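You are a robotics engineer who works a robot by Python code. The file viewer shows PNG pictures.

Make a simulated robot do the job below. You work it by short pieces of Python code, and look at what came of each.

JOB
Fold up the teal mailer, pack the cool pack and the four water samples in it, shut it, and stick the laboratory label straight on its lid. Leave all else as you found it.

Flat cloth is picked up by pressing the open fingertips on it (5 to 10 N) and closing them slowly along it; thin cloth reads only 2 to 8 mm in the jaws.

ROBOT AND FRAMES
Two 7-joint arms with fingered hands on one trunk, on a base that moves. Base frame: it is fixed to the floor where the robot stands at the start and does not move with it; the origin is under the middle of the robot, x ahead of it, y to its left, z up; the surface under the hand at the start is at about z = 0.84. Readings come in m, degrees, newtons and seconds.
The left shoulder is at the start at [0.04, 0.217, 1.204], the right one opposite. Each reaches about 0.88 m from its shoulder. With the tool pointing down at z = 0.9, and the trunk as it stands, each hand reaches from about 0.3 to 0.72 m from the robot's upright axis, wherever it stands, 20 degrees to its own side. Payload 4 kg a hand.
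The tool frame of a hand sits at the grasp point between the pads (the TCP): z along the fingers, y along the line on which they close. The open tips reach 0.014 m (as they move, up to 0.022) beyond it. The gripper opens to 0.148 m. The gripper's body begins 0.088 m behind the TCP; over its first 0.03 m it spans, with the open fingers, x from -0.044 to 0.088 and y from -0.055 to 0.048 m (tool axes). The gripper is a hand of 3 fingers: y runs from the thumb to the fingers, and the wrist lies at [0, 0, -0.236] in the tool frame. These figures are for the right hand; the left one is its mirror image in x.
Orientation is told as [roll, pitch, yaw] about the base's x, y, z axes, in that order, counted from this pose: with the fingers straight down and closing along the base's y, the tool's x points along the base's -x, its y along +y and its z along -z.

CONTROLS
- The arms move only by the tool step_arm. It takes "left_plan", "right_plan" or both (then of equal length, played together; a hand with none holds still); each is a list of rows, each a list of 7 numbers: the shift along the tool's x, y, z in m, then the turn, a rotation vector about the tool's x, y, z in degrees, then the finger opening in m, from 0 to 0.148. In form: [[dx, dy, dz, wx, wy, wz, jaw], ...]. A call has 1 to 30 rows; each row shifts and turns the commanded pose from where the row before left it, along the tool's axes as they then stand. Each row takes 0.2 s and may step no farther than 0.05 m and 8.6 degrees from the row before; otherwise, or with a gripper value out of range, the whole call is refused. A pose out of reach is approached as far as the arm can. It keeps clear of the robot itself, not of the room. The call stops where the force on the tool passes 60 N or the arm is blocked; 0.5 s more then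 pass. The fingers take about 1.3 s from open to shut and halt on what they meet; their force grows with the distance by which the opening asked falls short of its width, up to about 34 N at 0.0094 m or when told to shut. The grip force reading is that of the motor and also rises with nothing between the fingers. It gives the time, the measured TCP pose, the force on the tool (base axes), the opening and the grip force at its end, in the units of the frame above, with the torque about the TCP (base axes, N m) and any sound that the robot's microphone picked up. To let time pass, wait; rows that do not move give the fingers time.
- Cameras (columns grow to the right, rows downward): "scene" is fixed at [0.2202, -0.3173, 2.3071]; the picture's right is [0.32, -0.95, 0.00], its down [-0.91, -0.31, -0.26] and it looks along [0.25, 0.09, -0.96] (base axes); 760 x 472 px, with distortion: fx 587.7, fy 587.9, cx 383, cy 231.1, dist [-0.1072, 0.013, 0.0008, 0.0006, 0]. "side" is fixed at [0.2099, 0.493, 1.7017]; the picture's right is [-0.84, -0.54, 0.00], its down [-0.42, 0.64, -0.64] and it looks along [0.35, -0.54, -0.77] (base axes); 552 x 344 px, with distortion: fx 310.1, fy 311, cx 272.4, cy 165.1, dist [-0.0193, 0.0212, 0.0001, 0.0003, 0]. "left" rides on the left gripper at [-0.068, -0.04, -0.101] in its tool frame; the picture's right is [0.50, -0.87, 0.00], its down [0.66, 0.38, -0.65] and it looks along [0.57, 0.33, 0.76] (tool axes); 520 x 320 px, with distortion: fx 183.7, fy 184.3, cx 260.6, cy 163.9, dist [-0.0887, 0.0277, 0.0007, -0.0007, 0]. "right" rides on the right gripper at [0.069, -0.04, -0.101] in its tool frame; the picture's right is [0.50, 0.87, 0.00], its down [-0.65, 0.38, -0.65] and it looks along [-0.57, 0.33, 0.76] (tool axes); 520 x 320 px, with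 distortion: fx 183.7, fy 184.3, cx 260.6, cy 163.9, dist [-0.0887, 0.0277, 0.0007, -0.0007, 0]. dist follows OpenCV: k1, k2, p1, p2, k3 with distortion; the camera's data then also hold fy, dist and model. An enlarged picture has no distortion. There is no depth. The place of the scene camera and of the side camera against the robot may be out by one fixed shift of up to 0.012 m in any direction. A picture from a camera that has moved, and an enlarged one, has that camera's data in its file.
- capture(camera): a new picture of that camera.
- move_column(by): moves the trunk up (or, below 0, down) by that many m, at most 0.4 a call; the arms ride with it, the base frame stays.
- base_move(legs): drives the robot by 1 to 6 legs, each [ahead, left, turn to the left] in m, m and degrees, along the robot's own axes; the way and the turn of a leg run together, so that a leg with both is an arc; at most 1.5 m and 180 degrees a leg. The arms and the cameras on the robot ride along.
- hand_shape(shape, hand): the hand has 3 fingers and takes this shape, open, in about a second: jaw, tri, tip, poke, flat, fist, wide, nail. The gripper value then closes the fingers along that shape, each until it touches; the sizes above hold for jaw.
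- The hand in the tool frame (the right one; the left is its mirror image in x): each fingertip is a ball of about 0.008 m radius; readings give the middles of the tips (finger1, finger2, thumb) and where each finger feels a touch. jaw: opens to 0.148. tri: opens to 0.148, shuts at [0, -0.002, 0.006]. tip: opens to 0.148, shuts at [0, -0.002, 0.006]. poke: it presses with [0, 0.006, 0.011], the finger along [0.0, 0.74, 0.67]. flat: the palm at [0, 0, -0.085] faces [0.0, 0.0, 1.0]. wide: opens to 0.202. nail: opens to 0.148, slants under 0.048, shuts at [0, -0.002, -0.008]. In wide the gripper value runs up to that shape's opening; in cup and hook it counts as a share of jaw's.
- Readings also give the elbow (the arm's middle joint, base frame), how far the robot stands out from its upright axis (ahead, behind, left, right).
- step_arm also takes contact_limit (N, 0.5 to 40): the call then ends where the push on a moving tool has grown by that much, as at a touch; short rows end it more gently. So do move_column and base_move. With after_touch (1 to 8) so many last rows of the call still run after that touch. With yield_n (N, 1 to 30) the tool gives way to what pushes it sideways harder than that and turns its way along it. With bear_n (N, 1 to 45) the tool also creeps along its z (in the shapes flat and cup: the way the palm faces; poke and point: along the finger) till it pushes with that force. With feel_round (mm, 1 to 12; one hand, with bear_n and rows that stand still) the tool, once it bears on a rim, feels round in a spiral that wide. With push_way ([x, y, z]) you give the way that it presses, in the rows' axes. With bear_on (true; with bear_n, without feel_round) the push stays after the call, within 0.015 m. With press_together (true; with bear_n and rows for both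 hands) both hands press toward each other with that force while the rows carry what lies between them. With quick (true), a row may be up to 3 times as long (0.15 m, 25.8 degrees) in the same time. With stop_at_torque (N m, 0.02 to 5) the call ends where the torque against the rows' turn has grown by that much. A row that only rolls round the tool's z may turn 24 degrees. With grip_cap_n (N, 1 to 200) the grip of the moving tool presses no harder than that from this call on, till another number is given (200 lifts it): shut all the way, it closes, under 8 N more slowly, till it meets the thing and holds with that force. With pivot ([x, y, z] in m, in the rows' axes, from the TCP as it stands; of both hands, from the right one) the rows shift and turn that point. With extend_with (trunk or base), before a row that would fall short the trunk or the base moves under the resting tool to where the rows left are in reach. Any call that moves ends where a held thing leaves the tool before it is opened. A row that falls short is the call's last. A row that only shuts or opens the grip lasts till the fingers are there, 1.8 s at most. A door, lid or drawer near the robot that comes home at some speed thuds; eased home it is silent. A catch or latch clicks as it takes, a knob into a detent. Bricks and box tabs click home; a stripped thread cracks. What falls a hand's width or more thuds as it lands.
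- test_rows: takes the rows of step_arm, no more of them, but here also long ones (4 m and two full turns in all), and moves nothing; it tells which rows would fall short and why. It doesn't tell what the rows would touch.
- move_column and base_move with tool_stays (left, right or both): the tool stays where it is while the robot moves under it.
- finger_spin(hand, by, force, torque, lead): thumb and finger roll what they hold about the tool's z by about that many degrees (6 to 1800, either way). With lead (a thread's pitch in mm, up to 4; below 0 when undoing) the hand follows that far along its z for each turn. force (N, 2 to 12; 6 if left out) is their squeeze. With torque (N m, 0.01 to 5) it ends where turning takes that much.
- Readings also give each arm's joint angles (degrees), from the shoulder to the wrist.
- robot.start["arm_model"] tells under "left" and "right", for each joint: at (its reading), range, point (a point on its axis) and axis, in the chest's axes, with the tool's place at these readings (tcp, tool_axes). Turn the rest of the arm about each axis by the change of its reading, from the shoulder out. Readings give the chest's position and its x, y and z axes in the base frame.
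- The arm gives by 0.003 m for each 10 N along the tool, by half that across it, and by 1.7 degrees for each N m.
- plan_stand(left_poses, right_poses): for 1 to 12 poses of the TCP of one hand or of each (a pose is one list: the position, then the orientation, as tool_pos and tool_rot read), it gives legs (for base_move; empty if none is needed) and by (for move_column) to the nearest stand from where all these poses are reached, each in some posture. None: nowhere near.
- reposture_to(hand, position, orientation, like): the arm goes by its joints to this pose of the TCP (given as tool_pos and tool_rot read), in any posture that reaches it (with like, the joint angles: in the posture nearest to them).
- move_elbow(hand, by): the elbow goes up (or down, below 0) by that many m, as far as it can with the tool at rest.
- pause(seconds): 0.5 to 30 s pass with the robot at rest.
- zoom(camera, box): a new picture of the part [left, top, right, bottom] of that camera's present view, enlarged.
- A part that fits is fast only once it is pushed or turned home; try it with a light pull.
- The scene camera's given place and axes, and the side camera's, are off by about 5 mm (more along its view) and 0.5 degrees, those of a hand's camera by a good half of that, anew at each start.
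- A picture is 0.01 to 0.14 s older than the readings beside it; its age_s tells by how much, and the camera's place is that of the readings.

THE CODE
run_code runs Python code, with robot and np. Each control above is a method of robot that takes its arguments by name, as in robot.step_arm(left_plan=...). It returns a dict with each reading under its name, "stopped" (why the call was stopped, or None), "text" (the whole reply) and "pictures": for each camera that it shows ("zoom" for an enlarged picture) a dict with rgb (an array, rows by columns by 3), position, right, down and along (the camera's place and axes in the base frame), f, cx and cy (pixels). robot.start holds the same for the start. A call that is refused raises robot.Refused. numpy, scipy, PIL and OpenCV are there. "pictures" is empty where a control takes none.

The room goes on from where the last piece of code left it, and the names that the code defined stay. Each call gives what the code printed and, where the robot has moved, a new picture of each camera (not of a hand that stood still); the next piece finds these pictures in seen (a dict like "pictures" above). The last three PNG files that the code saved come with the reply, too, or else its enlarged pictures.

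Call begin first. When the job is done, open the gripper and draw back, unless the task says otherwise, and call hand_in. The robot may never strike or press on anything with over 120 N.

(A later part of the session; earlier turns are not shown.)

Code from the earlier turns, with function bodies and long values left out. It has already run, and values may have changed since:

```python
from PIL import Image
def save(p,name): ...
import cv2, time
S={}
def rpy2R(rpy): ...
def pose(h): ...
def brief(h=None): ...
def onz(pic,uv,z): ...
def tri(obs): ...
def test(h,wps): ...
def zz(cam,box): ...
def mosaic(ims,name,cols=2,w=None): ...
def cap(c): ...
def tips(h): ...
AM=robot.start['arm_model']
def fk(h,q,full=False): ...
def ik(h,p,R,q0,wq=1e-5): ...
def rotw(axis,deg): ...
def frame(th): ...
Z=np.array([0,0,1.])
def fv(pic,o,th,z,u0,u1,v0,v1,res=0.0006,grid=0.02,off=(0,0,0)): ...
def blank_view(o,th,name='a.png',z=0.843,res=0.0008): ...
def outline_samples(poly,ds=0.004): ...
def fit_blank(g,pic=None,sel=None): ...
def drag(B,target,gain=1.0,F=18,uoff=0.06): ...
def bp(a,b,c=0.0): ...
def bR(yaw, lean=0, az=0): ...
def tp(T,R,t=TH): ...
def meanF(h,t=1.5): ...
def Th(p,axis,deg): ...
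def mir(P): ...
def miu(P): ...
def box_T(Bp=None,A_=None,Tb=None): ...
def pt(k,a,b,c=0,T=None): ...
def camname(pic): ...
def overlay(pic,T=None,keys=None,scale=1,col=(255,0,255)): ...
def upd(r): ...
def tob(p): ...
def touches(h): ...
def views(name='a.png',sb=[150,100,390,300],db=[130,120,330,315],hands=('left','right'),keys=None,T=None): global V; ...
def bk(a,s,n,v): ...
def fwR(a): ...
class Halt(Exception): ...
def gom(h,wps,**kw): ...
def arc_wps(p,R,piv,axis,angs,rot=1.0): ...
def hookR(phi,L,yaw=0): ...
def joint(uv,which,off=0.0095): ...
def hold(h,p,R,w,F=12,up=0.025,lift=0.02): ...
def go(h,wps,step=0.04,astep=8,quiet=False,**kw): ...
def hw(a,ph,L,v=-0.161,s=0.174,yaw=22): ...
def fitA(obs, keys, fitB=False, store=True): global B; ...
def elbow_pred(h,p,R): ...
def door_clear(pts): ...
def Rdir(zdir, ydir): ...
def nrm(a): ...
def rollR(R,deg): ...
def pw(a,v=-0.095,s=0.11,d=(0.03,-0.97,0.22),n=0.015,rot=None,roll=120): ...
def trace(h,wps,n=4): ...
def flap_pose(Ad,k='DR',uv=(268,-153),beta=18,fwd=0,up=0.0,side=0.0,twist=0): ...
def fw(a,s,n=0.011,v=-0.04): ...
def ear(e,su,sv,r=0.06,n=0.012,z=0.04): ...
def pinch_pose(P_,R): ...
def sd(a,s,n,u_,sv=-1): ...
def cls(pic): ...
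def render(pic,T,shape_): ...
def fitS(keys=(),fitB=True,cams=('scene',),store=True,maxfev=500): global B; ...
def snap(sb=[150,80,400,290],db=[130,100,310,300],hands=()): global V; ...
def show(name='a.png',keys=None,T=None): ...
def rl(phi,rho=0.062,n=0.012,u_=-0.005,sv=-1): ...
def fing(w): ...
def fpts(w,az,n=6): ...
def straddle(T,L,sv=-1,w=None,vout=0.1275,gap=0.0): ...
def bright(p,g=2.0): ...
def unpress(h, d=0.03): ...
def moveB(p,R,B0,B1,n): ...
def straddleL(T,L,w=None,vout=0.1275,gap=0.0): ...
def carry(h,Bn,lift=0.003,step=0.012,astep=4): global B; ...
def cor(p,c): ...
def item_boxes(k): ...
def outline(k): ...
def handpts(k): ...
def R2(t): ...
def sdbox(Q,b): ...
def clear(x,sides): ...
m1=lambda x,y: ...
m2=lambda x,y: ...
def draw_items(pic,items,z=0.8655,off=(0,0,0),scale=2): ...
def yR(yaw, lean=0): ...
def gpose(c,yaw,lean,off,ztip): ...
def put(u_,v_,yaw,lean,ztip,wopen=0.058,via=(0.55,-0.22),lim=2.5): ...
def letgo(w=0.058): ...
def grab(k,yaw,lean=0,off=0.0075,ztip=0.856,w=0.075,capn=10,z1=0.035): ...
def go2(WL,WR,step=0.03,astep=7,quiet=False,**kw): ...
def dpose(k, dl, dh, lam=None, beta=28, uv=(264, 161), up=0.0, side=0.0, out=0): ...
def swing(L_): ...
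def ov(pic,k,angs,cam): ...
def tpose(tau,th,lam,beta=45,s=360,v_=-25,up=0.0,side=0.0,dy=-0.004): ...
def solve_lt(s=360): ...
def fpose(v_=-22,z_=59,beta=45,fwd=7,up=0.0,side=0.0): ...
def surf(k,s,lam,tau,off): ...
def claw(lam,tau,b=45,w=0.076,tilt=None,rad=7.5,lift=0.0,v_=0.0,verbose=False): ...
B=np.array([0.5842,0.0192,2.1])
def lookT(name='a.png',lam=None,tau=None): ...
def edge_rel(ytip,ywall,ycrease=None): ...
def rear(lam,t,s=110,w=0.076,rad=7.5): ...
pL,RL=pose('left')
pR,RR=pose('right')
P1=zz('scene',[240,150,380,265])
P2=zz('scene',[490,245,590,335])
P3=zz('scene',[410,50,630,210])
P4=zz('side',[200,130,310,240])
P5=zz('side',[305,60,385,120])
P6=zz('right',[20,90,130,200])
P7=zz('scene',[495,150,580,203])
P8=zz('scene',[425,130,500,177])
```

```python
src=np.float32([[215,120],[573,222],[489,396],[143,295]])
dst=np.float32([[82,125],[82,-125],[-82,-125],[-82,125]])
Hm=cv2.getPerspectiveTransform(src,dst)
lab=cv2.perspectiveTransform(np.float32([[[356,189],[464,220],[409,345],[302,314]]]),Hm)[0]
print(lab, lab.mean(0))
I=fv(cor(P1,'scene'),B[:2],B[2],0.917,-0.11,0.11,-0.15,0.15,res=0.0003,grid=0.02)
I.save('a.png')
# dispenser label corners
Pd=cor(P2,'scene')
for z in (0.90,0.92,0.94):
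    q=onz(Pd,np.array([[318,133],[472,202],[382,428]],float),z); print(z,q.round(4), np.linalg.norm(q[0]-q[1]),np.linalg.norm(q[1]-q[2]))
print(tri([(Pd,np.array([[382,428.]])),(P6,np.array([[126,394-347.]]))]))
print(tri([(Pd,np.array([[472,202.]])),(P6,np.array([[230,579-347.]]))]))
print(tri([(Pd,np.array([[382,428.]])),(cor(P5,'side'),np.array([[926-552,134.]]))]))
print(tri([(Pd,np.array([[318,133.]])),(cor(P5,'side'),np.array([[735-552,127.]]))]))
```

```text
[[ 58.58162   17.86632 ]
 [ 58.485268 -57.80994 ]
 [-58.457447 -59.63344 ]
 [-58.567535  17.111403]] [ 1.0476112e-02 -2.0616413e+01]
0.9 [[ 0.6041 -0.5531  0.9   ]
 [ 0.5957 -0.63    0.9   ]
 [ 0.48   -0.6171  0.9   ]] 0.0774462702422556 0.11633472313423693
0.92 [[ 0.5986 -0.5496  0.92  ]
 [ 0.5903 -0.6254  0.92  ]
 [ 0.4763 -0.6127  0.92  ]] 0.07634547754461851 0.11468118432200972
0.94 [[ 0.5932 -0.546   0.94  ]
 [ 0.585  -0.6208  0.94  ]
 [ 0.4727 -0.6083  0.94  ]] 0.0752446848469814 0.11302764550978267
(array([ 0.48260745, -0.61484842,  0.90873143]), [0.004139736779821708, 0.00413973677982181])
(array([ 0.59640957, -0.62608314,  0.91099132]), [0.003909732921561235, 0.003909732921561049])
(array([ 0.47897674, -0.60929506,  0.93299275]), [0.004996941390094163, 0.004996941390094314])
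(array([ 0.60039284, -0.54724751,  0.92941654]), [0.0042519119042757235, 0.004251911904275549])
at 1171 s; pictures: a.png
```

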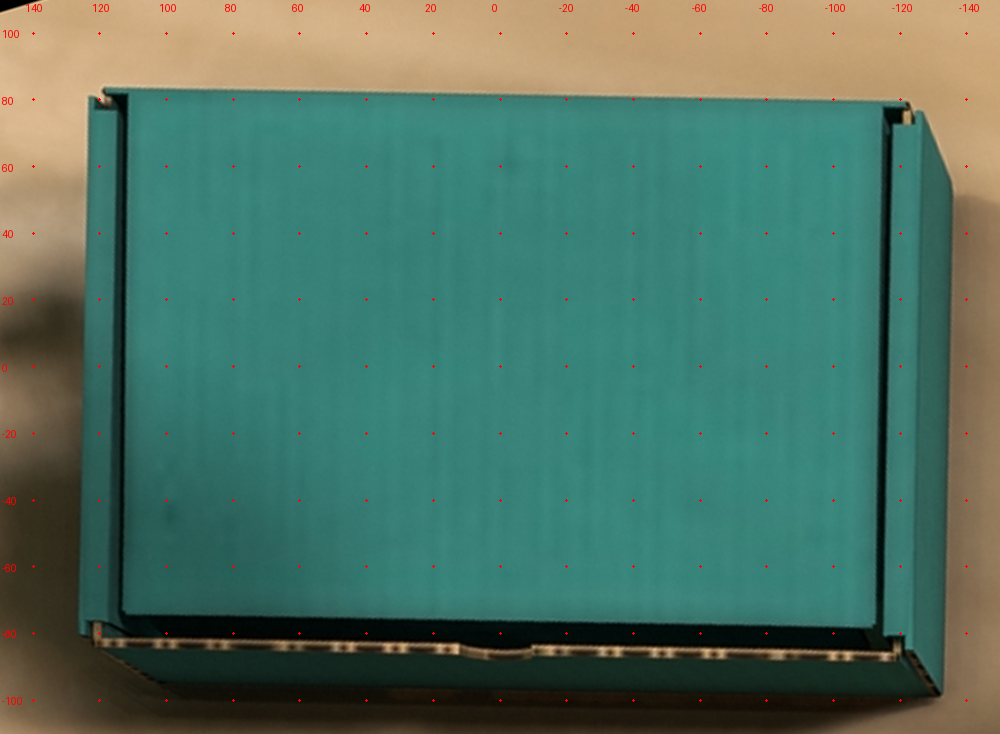

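```python
Bold=B.copy()
nb=bp(-0.0005,-0.0007); B[:]=[nb[0],nb[1],1.12]; print(B)
def LR(head,pitch):  # thumb up, fingers beneath, tool z along heading, pitched down
    return yR(90+head,-(90-pitch))
print(LR(0,20).round(3))
LH=-6.4
lu,lv=frame(LH)
Lfar=np.array([0.5945,-0.5875,0.92]); Lnear=Lfar-0.1147*lu; print(Lnear)
print(tips('right'), S['right_joints'] if 'right_joints' in S else list(S.keys()))
test('right',[(np.array([0.44,-0.45,1.06]),LR(LH,60),0.045),(Lnear-0.05*lu+0.06*Z,LR(LH,15),0.045),(Lnear+0.006*lu,LR(LH,12),0.045)])
```

```text
[0.58372599 0.01848215 1.12      ]
[[-0.    -0.342  0.94 ]
 [-1.     0.    -0.   ]
 [ 0.    -0.94  -0.342]]
[ 0.48051482 -0.57471451  0.92      ]
[[ 0.447  -0.2426  1.0583]
 [ 0.5172 -0.2802  1.0502]
 [ 0.4487 -0.3224  1.0577]] ['stopped', 'clock', 'left_tool_pos', 'left_tool_rot', 'left_contact_force', 'left_moment', 'left_gripper_width', 'left_gripper_force', 'left_shape', 'left_fingertips', 'left_joint angles', 'left_elbow', 'right_tool_pos', 'right_tool_rot', 'right_contact_force', 'right_moment', 'right_gripper_width', 'right_gripper_force', 'right_shape', 'right_fingertips', 'right_joint angles', 'right_elbow', 'trunk travel left (down, up)', 'robot x, y, heading', 'stands out', 'chest position', 'chest axes', 'arm_model', "left joints allow a turn about the tool's z of", 'the left upper arm leant on something, up to 25 N', 'stops so far', 'stopped in row 8 (left hand)', 'the left upper arm leant on something, up to 5 N', 'left_mean force', 'right_mean force', "right joints allow a turn about the tool's z of", 'left_touch', 'stopped in row 10 (left hand)', 'right_touch', 'stopped in row 15 (right hand)', 'left_still pressing with', 'stopped in row 8 (right hand)', 'stopped in row 5 (right hand)', 'stopped in row 18 (left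 hand)', 'stopped in row 3 (left hand)', 'stopped in row 11 (left hand)', 'stopped in row 4 (left hand)', 'stopped in row 7 (left hand)', 'right hand out of reach, approached as far as the arm can', 'cut short', 'stopped in row 12 (right hand)', 'stopped in row 12 (left hand)', 'stopped in row 3 (right hand)', 'heard', 'stopped in row 7 (right hand)', 'stopped in row 9 (right hand)', 'right_still pressing with', 'stopped in row 2 (right hand)', 'stopped in row 1 (left hand)', 'stopped in row 14 (right hand)', 'stopped in row 6 (left hand)', 'stopped in row 10 (right hand)', 'stopped in row 11 (right hand)']
every row is in reach
right fingertips at the last pose, as now bent (base frame): [[0.483, -0.614, 0.898], [0.491, -0.534, 0.897], [0.502, -0.575, 0.965]]
at 1171 s; pictures: scene, side
```

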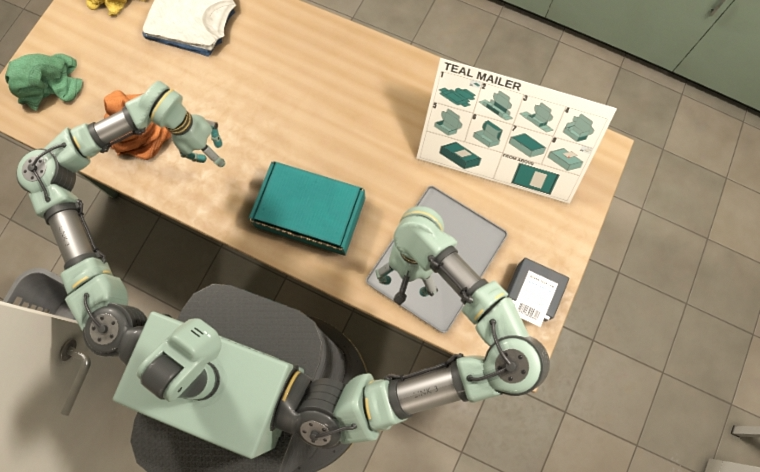

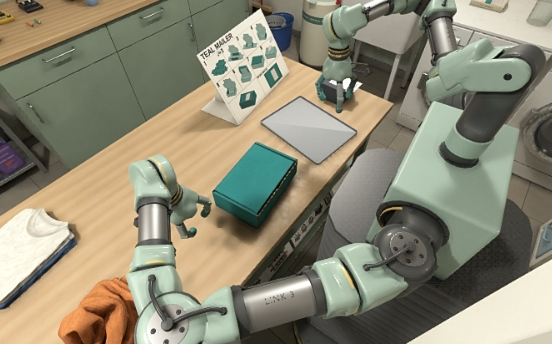

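```python
print(S['right_joint angles'], AM['right']['range'])
print(S['chest position'],S['stands out'],S['trunk travel left (down, up)'])
q=np.array(S['right_joint angles'])
seq=[(np.array([0.47,-0.36,1.06]),yR(20,0)),(np.array([0.44,-0.45,1.06]),LR(LH,60)),(Lnear-0.05*lu+0.06*Z,LR(LH,15)),(Lnear+0.006*lu,LR(LH,12)),(np.array([0.5,-0.4,1.02]),LR(0,15)),(np.array([0.52,-0.2,1.02]),LR(0,20)),(bp(-0.052,-0.02,0.095),LR(B[2],20)),(bp(-0.09,-0.02,0.10),LR(B[2],20))]
for p,R in seq:
    q,e=ik('right',p,R,q); print(p.round(3),q.round(0),round(e,4),np.round(fk('right',q,True)[2],3),(p-0.236*R[:,2]).round(3))
test('right',[(p,R,0.045) for p,R in seq])
```

```text
[133.0, 53.2, -123.9, 122.1, 149.2, -100.5, 27.4] [[-66.0, 170.0], [-23.0, 147.0], [-147.0, 147.0], [2.0, 144.0], [-164.0, 164.0], [-164.0, 164.0], [-172.0, 172.0]]
[0.1115, -0.0093, 1.1835] [0.569, 0.276, 0.568, 0.569] [-0.355, 0.151]
[ 0.47 -0.36  1.06] [ 129.   69. -115.  123.  145. -113.  -22.] 0.0 [[ 0.146 -0.154  1.185]
 [ 0.146 -0.224  1.185]
 [ 0.176 -0.327  1.21 ]
 [ 0.273 -0.556  1.273]
 [ 0.351 -0.506  1.287]
 [ 0.47  -0.36   1.296]
 [ 0.47  -0.36   1.241]] [ 0.47  -0.36   1.296]
[ 0.44 -0.45  1.06] [ 145.  103. -116.  140.  123. -117.  -97.] 0.0 [[ 0.146 -0.154  1.185]
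 [ 0.146 -0.224  1.185]
 [ 0.132 -0.331  1.166]
 [ 0.126 -0.587  1.135]
 [ 0.2   -0.555  1.181]
 [ 0.323 -0.437  1.264]
 [ 0.35  -0.44   1.216]] [ 0.323 -0.437  1.264]
[ 0.431 -0.569  0.98 ] [ 118.  137. -125.  126.   66.  -17. -172.] 0.0 [[ 0.146 -0.154  1.185]
 [ 0.146 -0.224  1.185]
 [ 0.075 -0.299  1.148]
 [-0.069 -0.49   1.054]
 [ 0.017 -0.526  1.041]
 [ 0.205 -0.544  1.041]
 [ 0.257 -0.55   1.027]] [ 0.204 -0.544  1.041]
[ 0.486 -0.575  0.92 ] [ 133.  134. -143.  114.   54.  -10. -172.] 0.0 [[ 0.146 -0.154  1.185]
 [ 0.146 -0.224  1.185]
 [ 0.09  -0.302  1.133]
 [-0.015 -0.498  1.002]
 [ 0.07  -0.531  0.98 ]
 [ 0.257 -0.55   0.969]
 [ 0.311 -0.556  0.958]] [ 0.257 -0.55   0.969]
[ 0.5  -0.4   1.02] [ 140.  128. -146.  144.   35.  -44. -129.] 0.0245 [[ 0.146 -0.154  1.185]
 [ 0.146 -0.224  1.185]
 [ 0.102 -0.31   1.133]
 [ 0.027 -0.521  1.006]
 [ 0.119 -0.506  1.017]
 [ 0.282 -0.425  1.068]
 [ 0.335 -0.423  1.055]] [ 0.272 -0.4    1.081]
[ 0.52 -0.2   1.02] [ 100.   20. -147.  144.   64. -150.   25.] 0.091 [[ 0.146 -0.154  1.185]
 [ 0.146 -0.224  1.185]
 [ 0.247 -0.262  1.203]
 [ 0.494 -0.335  1.221]
 [ 0.469 -0.277  1.151]
 [ 0.364 -0.168  1.038]
 [ 0.417 -0.171  1.023]] [ 0.298 -0.2    1.101]
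[ 0.532 -0.003  0.938] [  42.    9.  -88.  134.   43. -164.  -35.] 0.0 [[ 0.146 -0.154  1.185]
 [ 0.146 -0.224  1.185]
 [ 0.219 -0.242  1.105]
 [ 0.393 -0.253  0.915]
 [ 0.378 -0.163  0.936]
 [ 0.311 -0.007  1.019]
 [ 0.362 -0.006  1.   ]] [ 0.31  -0.007  1.019]
[ 0.494 -0.003  0.943] [  32.    6.  -85.  138.   31. -164.  -48.] 0.0 [[ 0.146 -0.154  1.185]
 [ 0.146 -0.224  1.185]
 [ 0.204 -0.236  1.092]
 [ 0.342 -0.234  0.875]
 [ 0.329 -0.148  0.91 ]
 [ 0.273 -0.008  1.024]
 [ 0.324 -0.007  1.005]] [ 0.272 -0.008  1.024]
right hand would fall short: row 6, 7, 8, 9 (row 6: joint 4 at its end (1 is at the shoulder); short by 0.042 m and 1.0 degrees; another posture of the arm reaches the last pose; with extend_with the robot looks for a place from which the rows are in reach)
right fingertips at the last pose, as now bent (base frame): [[0.49, -0.042, 0.92], [0.488, 0.038, 0.92], [0.514, -0.001, 0.984]]
at 1171 s; pictures: scene, side
```

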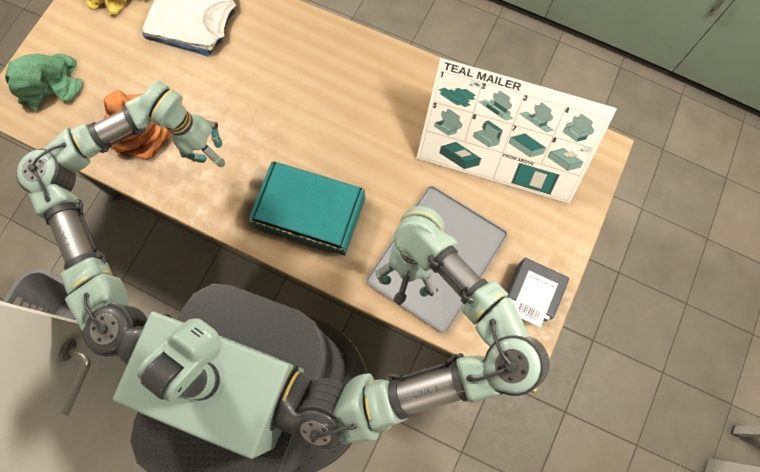

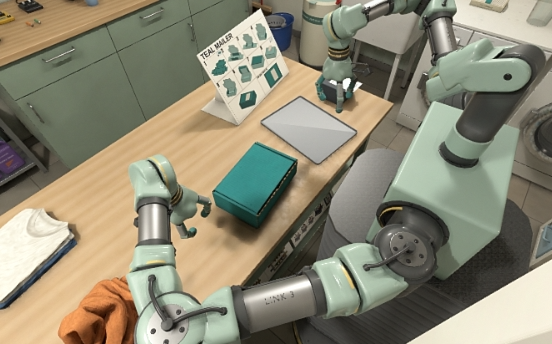

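```python
rg=np.array(AM['right']['range'])
rng=np.random.default_rng(0)
def sols(h,p,R,n=40):
    out=[]
    rg=np.array(AM[h]['range'])
    for k in range(n):
        q0=rg[:,0]+rng.random(7)*(rg[:,1]-rg[:,0])
        q,e=ik(h,p,R,q0,wq=1e-6)
        if e<1e-3: out.append((np.minimum(q-rg[:,0],rg[:,1]-q).min(),q,fk(h,q,True)[2][3]))
    out.sort(key=lambda t:-t[0]); return out
print('pick')
for m,q,el in sols('right',Lnear+0.006*lu,LR(LH,12))[:8]: print(round(m),q.round(0),el.round(3))
for hd in (45,70,90):
    uu,vv=frame(hd); p=np.array([B[0],B[1],0.938])-0.052*uu-0.02*vv
    print('head',hd,p.round(3))
    for m,q,el in sols('right',p,LR(hd,20))[:6]: print(round(m),q.round(0),el.round(3))
```

```text
pick
30 [ -10.   17.   60.  114. -129.   70.  -60.] [ 0.099 -0.356  0.846]
30 [ -32.   32.   45.  114. -116.   34.  -36.] [ 0.007 -0.436  0.92 ]
30 [ -21.   23.   52.  114. -121.   53.  -49.] [ 0.048 -0.391  0.874]
30 [ -26.   27.   49.  114. -118.   45.  -44.] [ 0.027 -0.411  0.893]
30 [ 38. 100. -99. 114. -55. -61.  -6.] [ 0.121 -0.589  1.209]
30 [  4. 101. -71. 114. -51. -70.  -0.] [ 0.152 -0.588  1.225]
30 [  53.  101. -111.  114.   93.   57.  141.] [ 0.107 -0.588  1.201]
27 [-39. 108. -41. 114. -40. -88.  13.] [ 0.223 -0.577  1.245]
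head 45 [ 0.561 -0.032  0.938]
8 [  87.   38. -128.  136.   -7.  -65.  -56.] [ 0.445 -0.433  1.149]
8 [  92.   34. -136.  136.  133.   69.   96.] [ 0.46  -0.412  1.177]
8 [  74.   44. -111.  136.   -1.  -59.  -73.] [ 0.415 -0.457  1.097]
8 [  70.   45. -106.  136.    2.  -58.  -78.] [ 0.406 -0.461  1.082]
8 [ 64.  46. -98. 136.   5. -57. -86.] [ 0.392 -0.465  1.059]
5 [ 58.  46. -91. 136. 159.  56.  57.] [ 0.379 -0.467  1.039]
head 70 [ 0.585 -0.037  0.938]
28 [  76.   49. -104.  116. -128.    3.   17.] [ 0.396 -0.483  1.114]
28 [  75.   49. -103.  116. -120.    3.    8.] [ 0.395 -0.483  1.111]
28 [  80.   48. -110.  116.  -56.   -3.  -51.] [ 0.404 -0.479  1.13 ]
28 [  65.   50.  -90.  116. -103.   12.  -17.] [ 0.379 -0.486  1.077]
28 [  77.   49. -106.  116.   13.   -2. -122.] [ 0.399 -0.481  1.12 ]
28 [  57.   50.  -78.  116. -103.   20.  -23.] [ 0.366 -0.484  1.049]
head 90 [ 0.604 -0.034  0.938]
50 [ 72.  43. -93.  94. -40.  42. -97.] [ 0.419 -0.451  1.094]
50 [ 69.  43. -88.  94. -46.  43. -94.] [ 0.415 -0.451  1.082]
50 [ 61.  42. -76.  94. -60.  49. -87.] [ 0.404 -0.448  1.051]
50 [ 60.  42. -74.  94. -61.  50. -86.] [ 0.403 -0.447  1.047]
50 [ 50.  38. -58.  94. -78.  60. -81.] [ 0.388 -0.432  1.004]
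50 [ 45.  35. -47.  94. -87.  68. -79.] [ 0.379 -0.416  0.977]
at 1171 s; pictures: none, as the robot has not moved
```

```python
Ps=cor(cap('scene'),'scene')
print(onz(Ps,np.array([[431,186],[508,230],[444,333],[367,281.]]),0.85).round(3))
C0=B.copy()
def turnpose(hd):
    uu,vv=frame(hd); c=np.array([C0[0],C0[1],0.843])
    return (c+0.1125*uu+0.08*vv+0.02*Z, rpy2R([0,0,hd+90])),(c-0.1185*uu-0.08*vv+0.02*Z, rpy2R([0,0,hd-90]))
for hd in (1,20,40,60,80):
    (pl,Rl),(pr,Rr)=turnpose(hd)
    el,q,e=elbow_pred('left',pl,Rl); er,qr,e2=elbow_pred('right',pr,Rr)
    print(hd,pl.round(3),round(door_clear(el),3),q.round(0),round(e,4),'|',pr.round(3),qr.round(0),round(e2,4))
(pl,Rl),(pr,Rr)=turnpose(1.12)
test('left',[(pl+0.12*Z,Rl,0.005),(pl,Rl,0.005)]+[turnpose(h)[0] for h in (20,40,60,80)])
test('right',[(pr+0.12*Z,Rr,0.005),(pr,Rr,0.005)]+[turnpose(h)[1] for h in (20,40,60,80)])
```

```text
[[ 0.753 -0.257  0.85 ]
 [ 0.703 -0.482  0.85 ]
 [ 0.399 -0.404  0.85 ]
 [ 0.46  -0.182  0.85 ]]
1 [0.695 0.1   0.863] 0.17 [  85.   19.  -97.   71. -121.   97.   24.] 0.0 | [ 0.467 -0.064  0.863] [ 100.   17. -120.  124.  104.  -74.  125.] 0.0
20 [0.662 0.132 0.863] 0.165 [  83.   27.  -94.   83. -126.   99.   46.] 0.0 | [ 0.5   -0.097  0.863] [ 100.   23. -120.  120.  106.  -74.   96.] 0.0
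40 [0.618 0.152 0.863] 0.158 [  80.   34.  -89.   96. -132.  104.   70.] 0.0 | [ 0.544 -0.119  0.863] [ 100.   26. -120.  112.  110.  -74.   64.] 0.0
60 [0.571 0.156 0.863] 0.152 [  75.   38.  -84.  108. -138.  110.   94.] 0.0 | [ 0.594 -0.124  0.863] [  99.   25. -119.  100.  115.  -75.   34.] 0.0
80 [0.524 0.143 0.863] 0.15 [  69.   38.  -78.  118. -146.  120.  117.] 0.0 | [ 0.642 -0.112  0.863] [  96.   20. -116.   87.  120.  -79.    6.] 0.0
every row is in reach
left fingertips at the last pose, as now bent (base frame): [[0.498, 0.136, 0.856], [0.545, 0.127, 0.857], [0.529, 0.173, 0.857]]
every row is in reach
right fingertips at the last pose, as now bent (base frame): [[0.605, -0.081, 0.858], [0.684, -0.094, 0.858], [0.633, -0.155, 0.857]]
at 1171 s; pictures: scene, side
```

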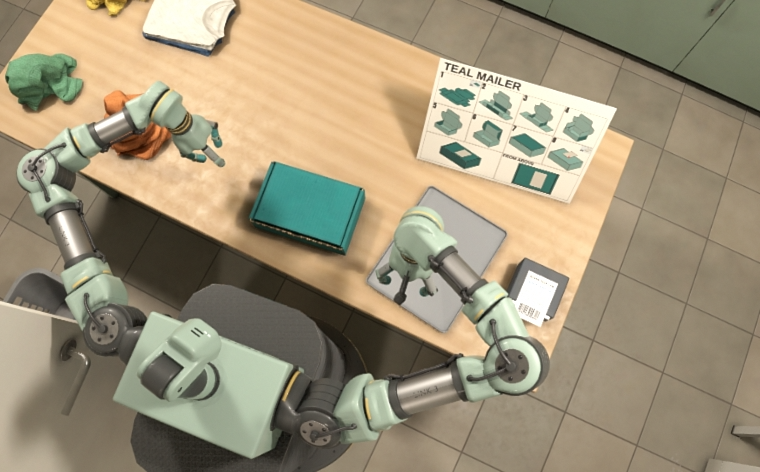

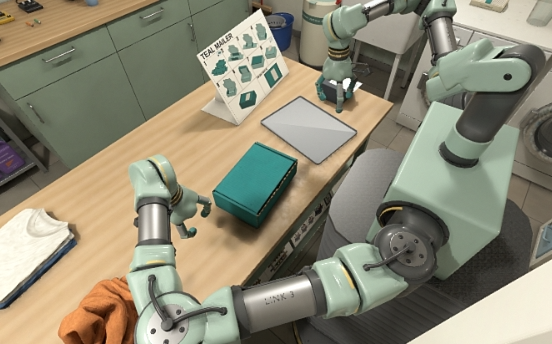

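```python
uu,vv=frame(1.12)
(pl,Rl),(pr,Rr)=turnpose(1.12)
r=go2([(pl+0.014*uu+0.13*Z,Rl,0.005)],[(pr-0.014*uu+0.13*Z,Rr,0.005)],step=0.035)
assert not r['stopped']
r=go2([(pl+0.014*uu+0.08*Z,Rl,0.005)],[(pr-0.014*uu+0.08*Z,Rr,0.005)],step=0.02)
r=go2([(pl+0.014*uu,Rl,0.005)],[(pr-0.014*uu,Rr,0.005)],step=0.01,contact_limit=3)
print(touches('left'),touches('right'))
```

```text
L p [0.7067, 0.1019, 0.9926] r [-0.1, 0.0, 91.2] F [0.8, 0.6, 0.6] w 0.0055 g 0.1
R p [0.4517, -0.0628, 0.9938] r [0.1, -0.4, -88.6] F [0.0, 0.1, 0.2] w 0.0091 g 7.5
L p [0.7097, 0.102, 0.9439] r [0.0, 0.0, 91.2] F [-0.5, 0.0, 0.2] w 0.0052 g 0.1
R p [0.4526, -0.0638, 0.9434] r [-0.2, 0.3, -88.8] F [0.0, -0.2, 0.1] w 0.0057 g 0.0
L p [0.7086, 0.1, 0.8636] r [0.0, 0.0, 91.2] F [-0.1, 0.2, -0.3] w 0.0052 g 0.0
R p [0.4528, -0.0654, 0.8629] r [0.2, -0.1, -89.0] F [-0.8, 0.2, 0.2] w 0.0057 g 0.0
[] []
at 1179 s; pictures: scene, right, left, side
```

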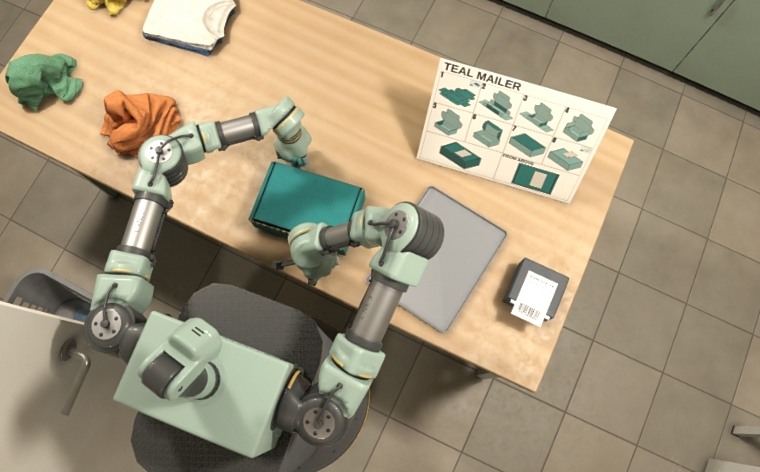

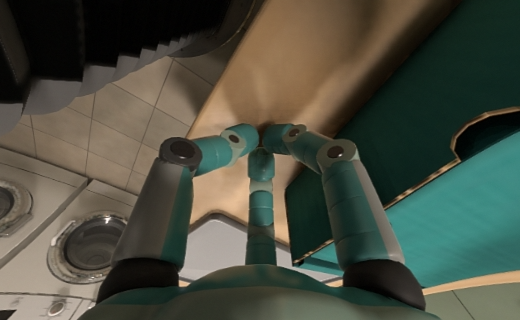

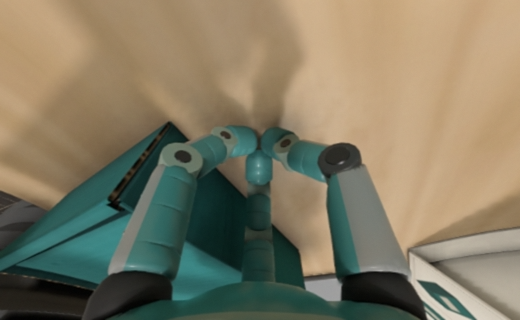

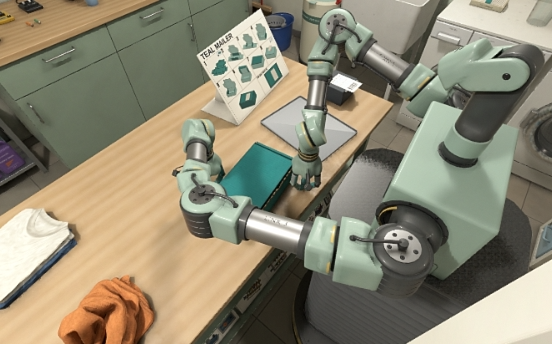

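```python
D1=zz('scene',[485,250,595,335]); D2=zz('side',[315,65,375,115])
save(D1,'a.png'); Image.fromarray(D2['rgb']).resize((1104,694),Image.LANCZOS).save('b.png')
r=go2([(pl+0.001*uu,Rl,0.005)],[(pr-0.001*uu,Rr,0.005)],step=0.003,contact_limit=4)
print(touches('left'),touches('right'))
def tpo(hd,gap):
    (a,Ra),(b,Rb)=turnpose(hd); u_,_=frame(hd); return (a+gap*u_,Ra,0.005),(b-gap*u_,Rb,0.005)
hs=np.arange(3,26,2.0)
r=go2([tpo(h,0.001)[0] for h in hs],[tpo(h,0.001)[1] for h in hs],contact_limit=10)
print(touches('left'),touches('right'))
```

```text
L p [0.6965, 0.1018, 0.8628] r [0.0, 0.0, 90.7] F [0.6, -1.1, 0.2] w 0.0052 g 0.1
R p [0.4659, -0.0619, 0.862] r [0.2, -0.1, -89.0] F [-1.0, 0.2, -0.4] w 0.0057 g 0.1
[] []
L p [0.6515, 0.1381, 0.8615] r [0.3, 0.0, 115.3] F [0.4, -0.1, 0.1] w 0.0052 g 0.1
R p [0.5095, -0.1046, 0.8628] r [-0.2, 0.5, -64.9] F [-1.7, 0.1, -0.1] w 0.0065 g 0.0
[[27.7, 138.6, 63.3], None, None] [None, [-33.7, -142.0, 66.1], None]
at 1184 s; pictures: scene, right, left, side, a.png, b.png
```

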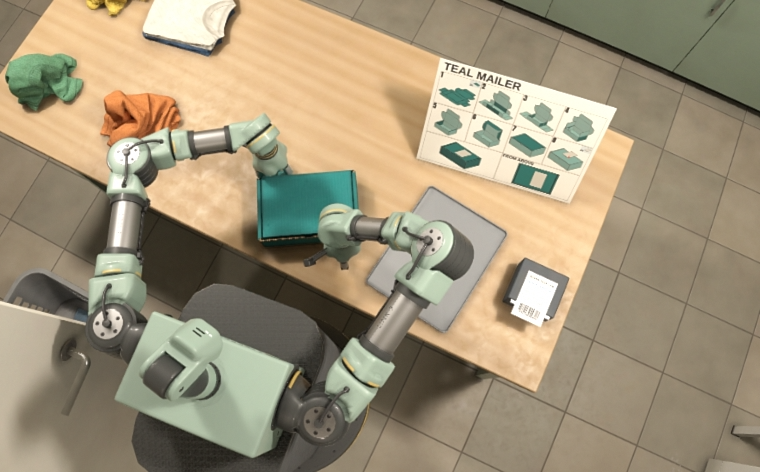

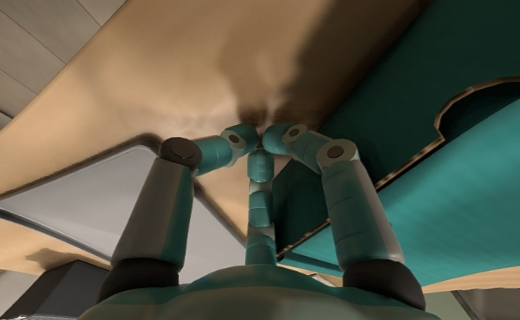

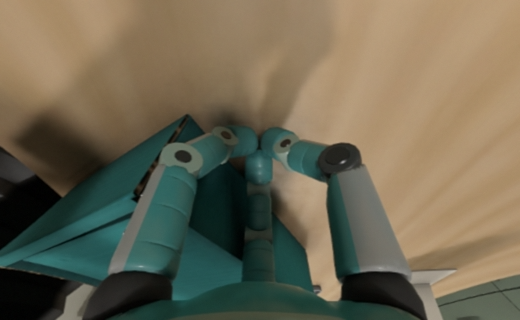

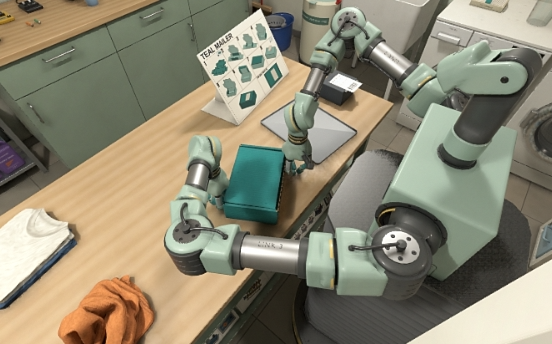

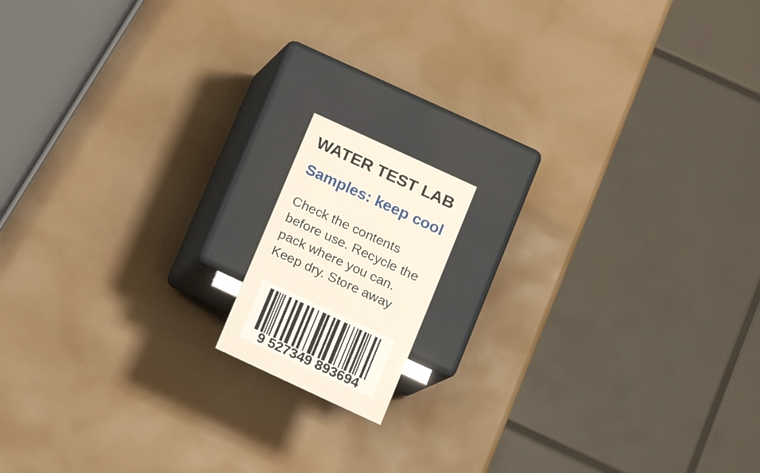

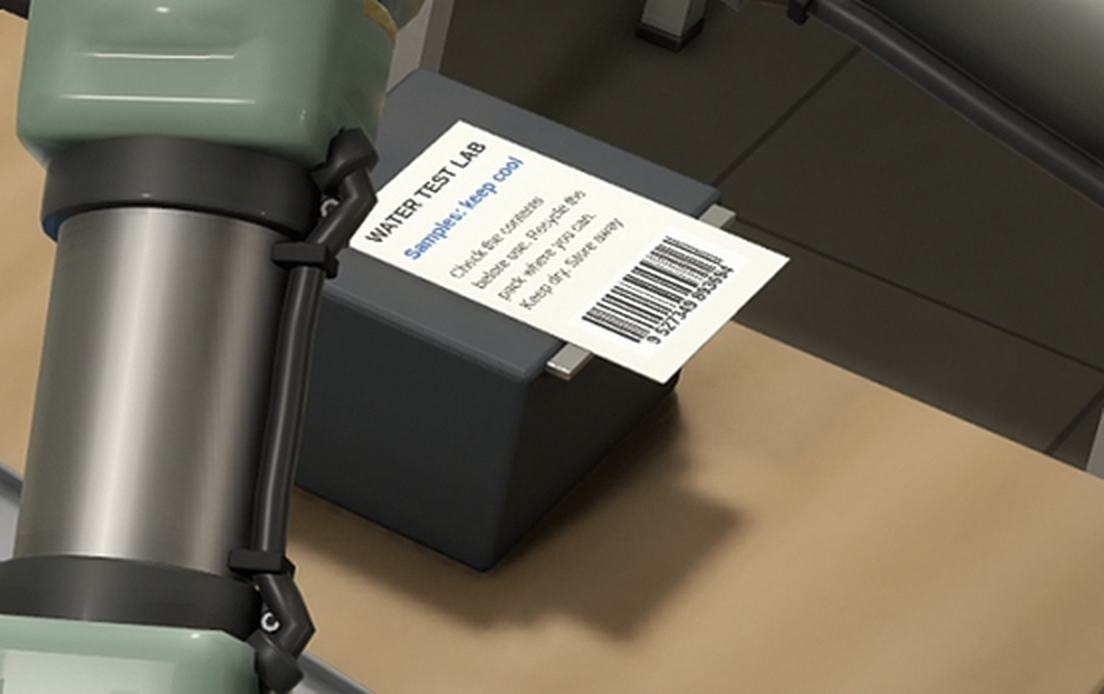

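```python
hs=np.arange(27,56,2.0)
r=go2([tpo(h,0.001)[0] for h in hs],[tpo(h,0.001)[1] for h in hs],contact_limit=10)
print(touches('left'),touches('right')); assert not r['stopped']
hs=np.arange(57,85,2.0)
r=go2([tpo(h,0.001)[0] for h in hs],[tpo(h,0.001)[1] for h in hs],contact_limit=10)
print(touches('left'),touches('right')); assert not r['stopped']
a,b=tpo(83,0.014)
r=go2([a],[b],step=0.005)
r=go2([(a[0]+0.14*Z,a[1],0.005)],[(b[0]+0.14*Z,b[1],0.005)],step=0.025)
print(S['left_elbow'])
```

```text
L p [0.5822, 0.157, 0.8635] r [0.0, 0.0, 144.6] F [0.2, 1.5, 0.5] w 0.0046 g 0.1
R p [0.5811, -0.1236, 0.8631] r [-0.1, 0.1, -35.0] F [-1.1, -0.8, 0.5] w 0.0065 g 0.1
[[-45.2, 136.2, 67.5], None, None] [None, [42.4, -137.9, 64.4], None]
L p [0.5184, 0.1405, 0.8632] r [0.0, 0.0, 173.2] F [0.6, 0.8, -0.3] w 0.0051 g 0.0
R p [0.65, -0.1105, 0.8627] r [0.0, -0.1, -7.0] F [0.5, -0.3, 0.7] w 0.0066 g 0.0
[[-102.9, 98.4, 67.4], None, None] [None, [103.4, -105.3, 68.6], None]
L p [0.5223, 0.1523, 0.8621] r [0.0, 0.0, 173.2] F [-0.3, -0.5, -0.1] w 0.0051 g 0.0
R p [0.6458, -0.1228, 0.8634] r [-0.1, -0.1, -7.0] F [-0.4, 0.1, -0.2] w 0.0056 g 0.0
L p [0.5188, 0.1524, 1.0035] r [0.0, -0.1, 173.2] F [-0.9, -0.6, 0.3] w 0.0051 g 0.1
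R p [0.6446, -0.1227, 1.0045] r [0.0, -0.1, -7.0] F [-0.5, 0.3, -0.1] w 0.0056 g 0.1
[0.4443, 0.4169, 1.1884]
at 1194 s; pictures: scene, right, left, side
```

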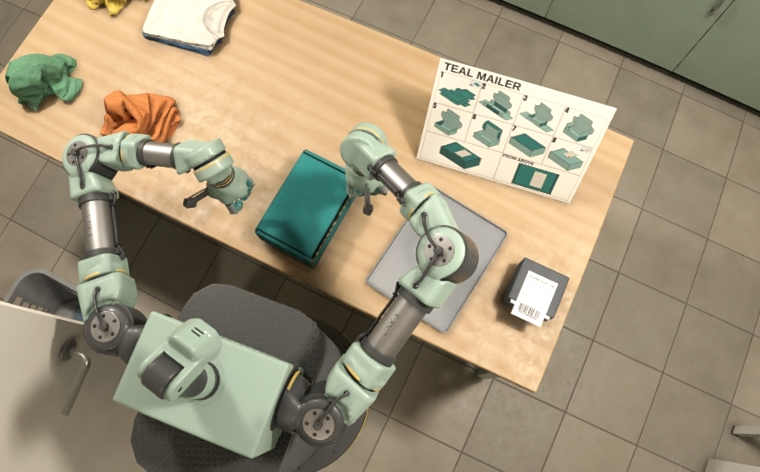

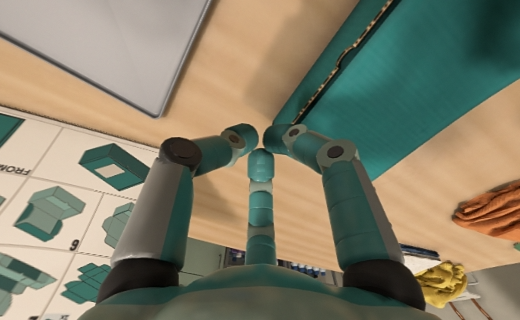

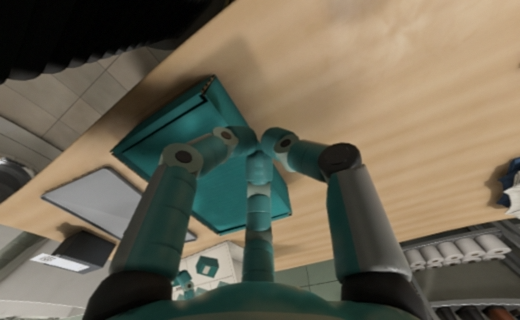

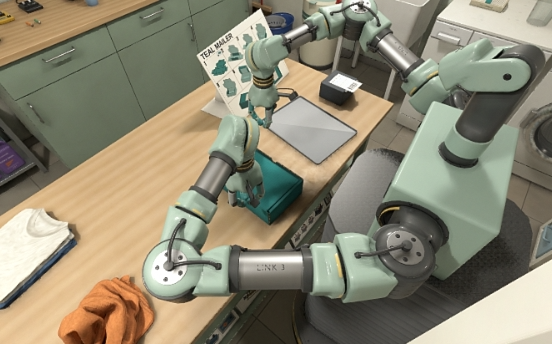

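```python
r=gom('left',[(np.array([0.60,0.22,1.02]),rpy2R([0,0,100]),0.005)],step=0.03)
HD=82.0
uu,vv=frame(HD)
pre=np.array([B[0],B[1],1.04])-0.10*uu-0.02*vv
way=[(pre,LR(HD,20),0.045),(np.array([0.62,-0.28,1.05]),LR(50,20),0.045),(np.array([0.56,-0.46,1.04]),LR(15,18),0.045),(Lnear-0.02*lu+0.09*Z,LR(LH,15),0.045),(Lnear-0.04*lu+0.03*Z,LR(LH,10),0.045),(Lnear+0.006*lu,LR(LH,8),0.045)]
q=np.array(S['right_joint angles'])
for p,R,_ in way:
    q,e=ik('right',p,R,q); print(p.round(3),q.round(0),round(e,4),np.round(fk('right',q,True)[2][3],3))
test('right',way)
```

```text
L p [0.5976, 0.2221, 1.0203] r [-0.5, 0.2, 99.8] F [-0.5, 0.1, 0.1] w 0.0051 g 0.0
[ 0.59  -0.083  1.04 ] [ 108.   50. -128.  110.    6.   29. -118.] 0.0 [ 0.393 -0.49   1.245]
[ 0.62 -0.28  1.05] [ 128.   75. -147.  115.    3.   16. -106.] 0.0 [ 0.25  -0.573  1.236]
[ 0.56 -0.46  1.04] [  83.  104. -100.  125.   23.   -8. -116.] 0.0 [ 0.083 -0.587  1.188]
[ 0.461 -0.572  1.01 ] [ 104.  126. -119.  126.   16.  -13. -115.] 0.0 [-0.039 -0.536  1.126]
[ 0.441 -0.57   0.95 ] [ 119.  136. -135.  121.    6.   -2. -124.] 0.0 [-0.059 -0.496  1.048]
[ 0.486 -0.575  0.92 ] [ 133.  134. -145.  113.    3.   -2. -126.] 0.0 [-0.016 -0.5    1.004]
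every row is in reach
right fingertips at the last pose, as now bent (base frame): [[0.491, -0.583, 0.911], [0.494, -0.565, 0.91], [0.495, -0.576, 0.927]]
at 1197 s; pictures: scene, left, side
```

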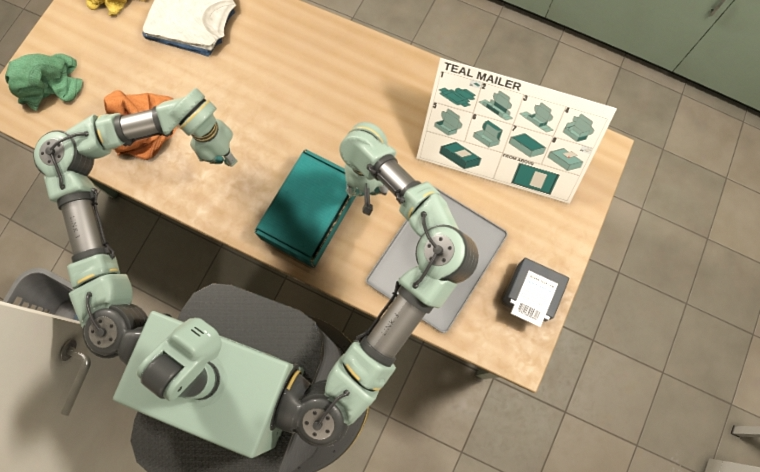

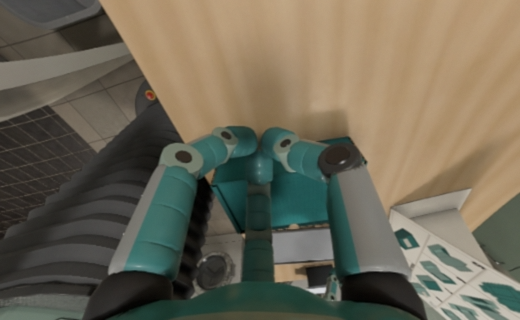

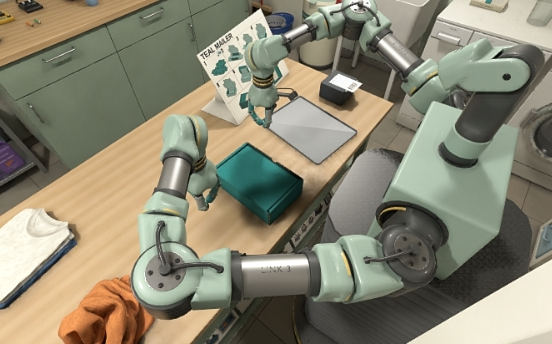

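```python
def lnR(yaw,lean,az): return rotw(np.cross(Z,frame(az)[0]),lean)@rpy2R([0,0,yaw])
print(np.abs(lnR(172,70,262)-LR(82,20)).max())
w0=[(np.array([0.61,-0.11,1.04]),lnR(50,20,262),0.02),(np.array([0.60,-0.09,1.04]),lnR(110,45,262),0.03),(pre,LR(HD,20),0.045)]
r=test('right',w0)
if 'every row' in r['text']:
    r=gom('right',w0,step=0.03,astep=7)
    print(S['right_joint angles'],S['right_elbow'])
```

```text
1.1102230246251565e-16
every row is in reach
right fingertips at the last pose, as now bent (base frame): [[0.599, -0.081, 1.032], [0.581, -0.078, 1.03], [0.592, -0.074, 1.046]]
R p [0.5905, -0.0829, 1.0378] r [-70.1, -0.1, 172.1] F [-0.2, 0.0, 0.5] w 0.044 g 0.1
[34.5, 12.5, 2.2, 110.4, 127.9, -123.7, -171.9] [0.3712, -0.3081, 0.9092]
at 1203 s; pictures: scene, right, side
```

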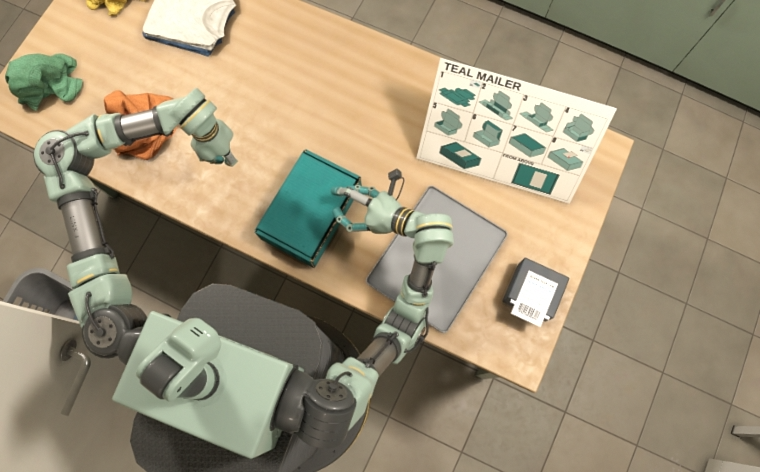

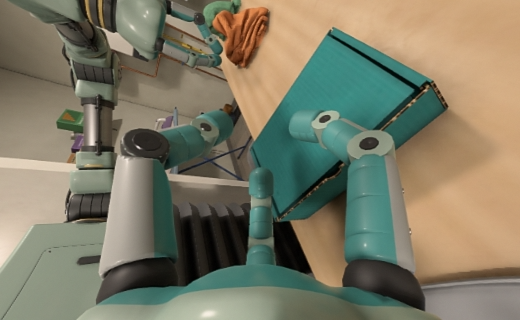

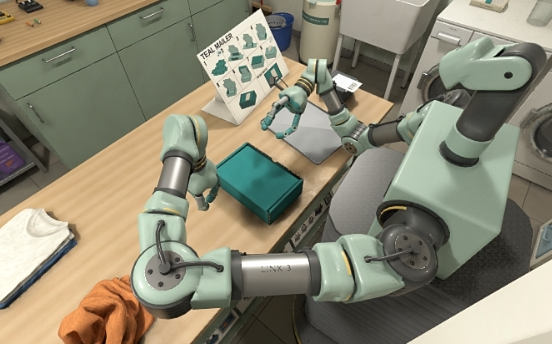

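```python
print([l for l in r['text'].split('\n') if 'lean' in l])
r=upd(robot.move_column(by=0.13)); print(r['stopped'],S['chest position'],S['right_elbow'],S['left_elbow'])
p,R=pose('right'); print(p,S['right_tool_rot'])
like,e=ik('right',p,R,np.array([72,45,-95,108,-40,35,-90.])); print(like.round(0),e,fk('right',like,True)[2][3])
q0=np.array(S['right_joint angles'])
for t in np.linspace(0,1,9):
    pp,RR,pts=fk('right',q0+(like-q0)*t,True); print(round(t,2),pp.round(3),np.round(pts[3],3),np.round(pts[5],3))
```

```text
[]
None [0.1118, -0.0086, 1.3158] [0.3712, -0.3068, 1.0384] [0.4226, 0.4439, 1.3706]
[ 0.5912 -0.0811  1.1669] [-70.2, -0.3, 172.1]
[ 84.  55. -96. 109. -41.  34. -80.] 9.236416013562369e-07 [ 0.37769918 -0.50661902  1.2916446 ]
0.0 [ 0.587 -0.079  1.171] [ 0.373 -0.303  1.041] [ 0.557 -0.298  1.251]
0.12 [ 0.644 -0.063  1.19 ] [ 0.397 -0.33   1.072] [ 0.566 -0.264  1.284]
0.25 [ 0.701 -0.061  1.217] [ 0.414 -0.357  1.105] [ 0.57  -0.236  1.304]
0.38 [ 0.744 -0.065  1.257] [ 0.425 -0.383  1.14 ] [ 0.57  -0.216  1.31 ]
0.5 [ 0.758 -0.064  1.302] [ 0.429 -0.409  1.175] [ 0.571 -0.208  1.307]
0.62 [ 0.74  -0.052  1.329] [ 0.426 -0.435  1.208] [ 0.571 -0.213  1.296]
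0.75 [ 0.698 -0.036  1.317] [ 0.416 -0.46   1.239] [ 0.571 -0.231  1.281]
0.88 [ 0.645 -0.039  1.258] [ 0.4   -0.484  1.268] [ 0.568 -0.261  1.264]
1.0 [ 0.591 -0.081  1.167] [ 0.378 -0.507  1.292] [ 0.561 -0.301  1.247]
at 1206 s; pictures: scene, right, left, side
```

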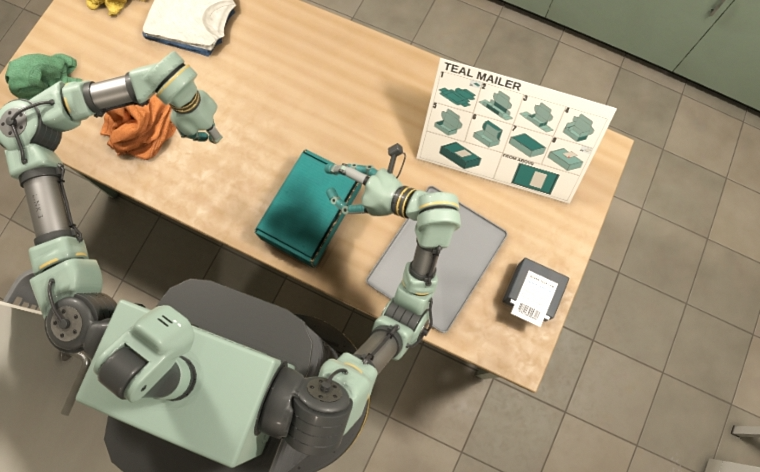

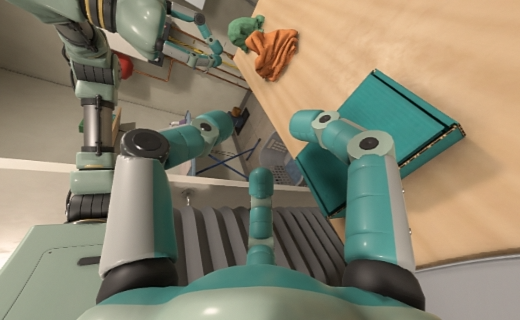

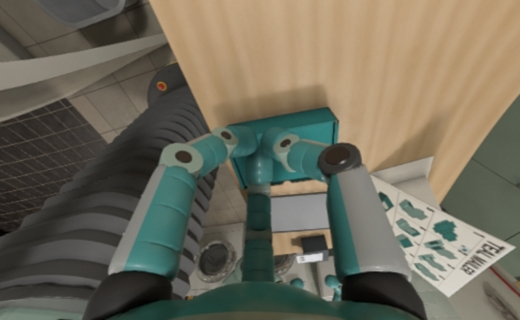

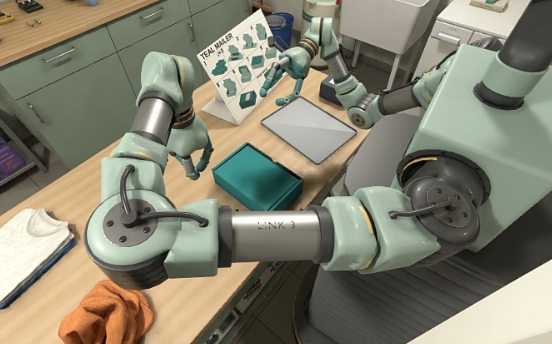

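```python
r=upd(robot.reposture_to(hand='right',position=[float(x) for x in p],orientation=[float(x) for x in S['right_tool_rot']],like=[75,52,-90,109,-45,38,-80]))
print(r['text'][:1500]); 
r=upd(robot.move_column(by=-0.07)); print(r['stopped'],S['chest position'],S['right_elbow'],S['left_elbow'],S['right_joint angles'])
brief()
```

```text
clock: 1210.7
left_tool_pos: [0.5986, 0.2208, 1.1519]
left_tool_rot: [-0.4, 0.2, 99.8]
left_contact_force: [0.2, 0.2, -0.3]
left_moment: [0.03, 0.03, 0.01]
left_gripper_width: 0.0051
left_gripper_force: 0.0
left_shape: jaw
left_fingertips: [[-0.0088, 0.0053, 0.0058], [0.0087, 0.0045, 0.0062], [-0.0002, -0.01, 0.0061]]
left_joint angles: [101.2, 45.1, -92.9, 103.6, -118.8, 113.2, 31.2]
left_elbow: [0.4196, 0.4422, 1.3705]
right_tool_pos: [0.5916, -0.0815, 1.1669]
right_tool_rot: [-70.5, -0.5, 172.1]
right_contact_force: [0.0, -0.3, -0.2]
right_moment: [-0.01, 0.0, 0.0]
right_gripper_width: 0.044
right_gripper_force: 0.1
right_shape: jaw
right_fingertips: [[0.0252, 0.0162, 0.0055], [-0.0268, 0.0163, 0.0058], [-0.0001, -0.0304, 0.0061]]
right_joint angles: [78.9, 55.4, -88.0, 110.3, -49.6, 35.2, -72.4]
right_elbow: [0.3711, -0.5091, 1.2785]
trunk travel left (down, up): [-0.488, 0.018]
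robot x, y, heading: [0.1039, -0.0095, -0.3]
stands out: [0.566, 0.276, 0.521, 0.568]
chest position: [0.1112, -0.0104, 1.3169]
chest axes: [[1.0, -0.0022, -0.0045], [0.0022, 1.0, 0.0002], [0.0045, -0.0002, 1.0]]
stops so far: 2, the hardest at 69 N
None [0.111, -0.0098, 1.2499] [0.3733, -0.5119, 1.2069] [0.4208, 0.4411, 1.3035] [78.7, 55.3, -87.9, 110.2, -49.6, 35.3, -72.6]
L p [0.5986, 0.2219, 1.0833] r [-0.4, 0.2, 99.8] F [0.3, 0.1, -0.5] w 0.0051 g 0.0
R p [0.5917, -0.0822, 1.0978] r [-70.3, -0.6, 172.0] F [-0.1, -0.4, 0.5] w 0.044 g 0.2
at 1212 s; pictures: scene, right, left, side
```

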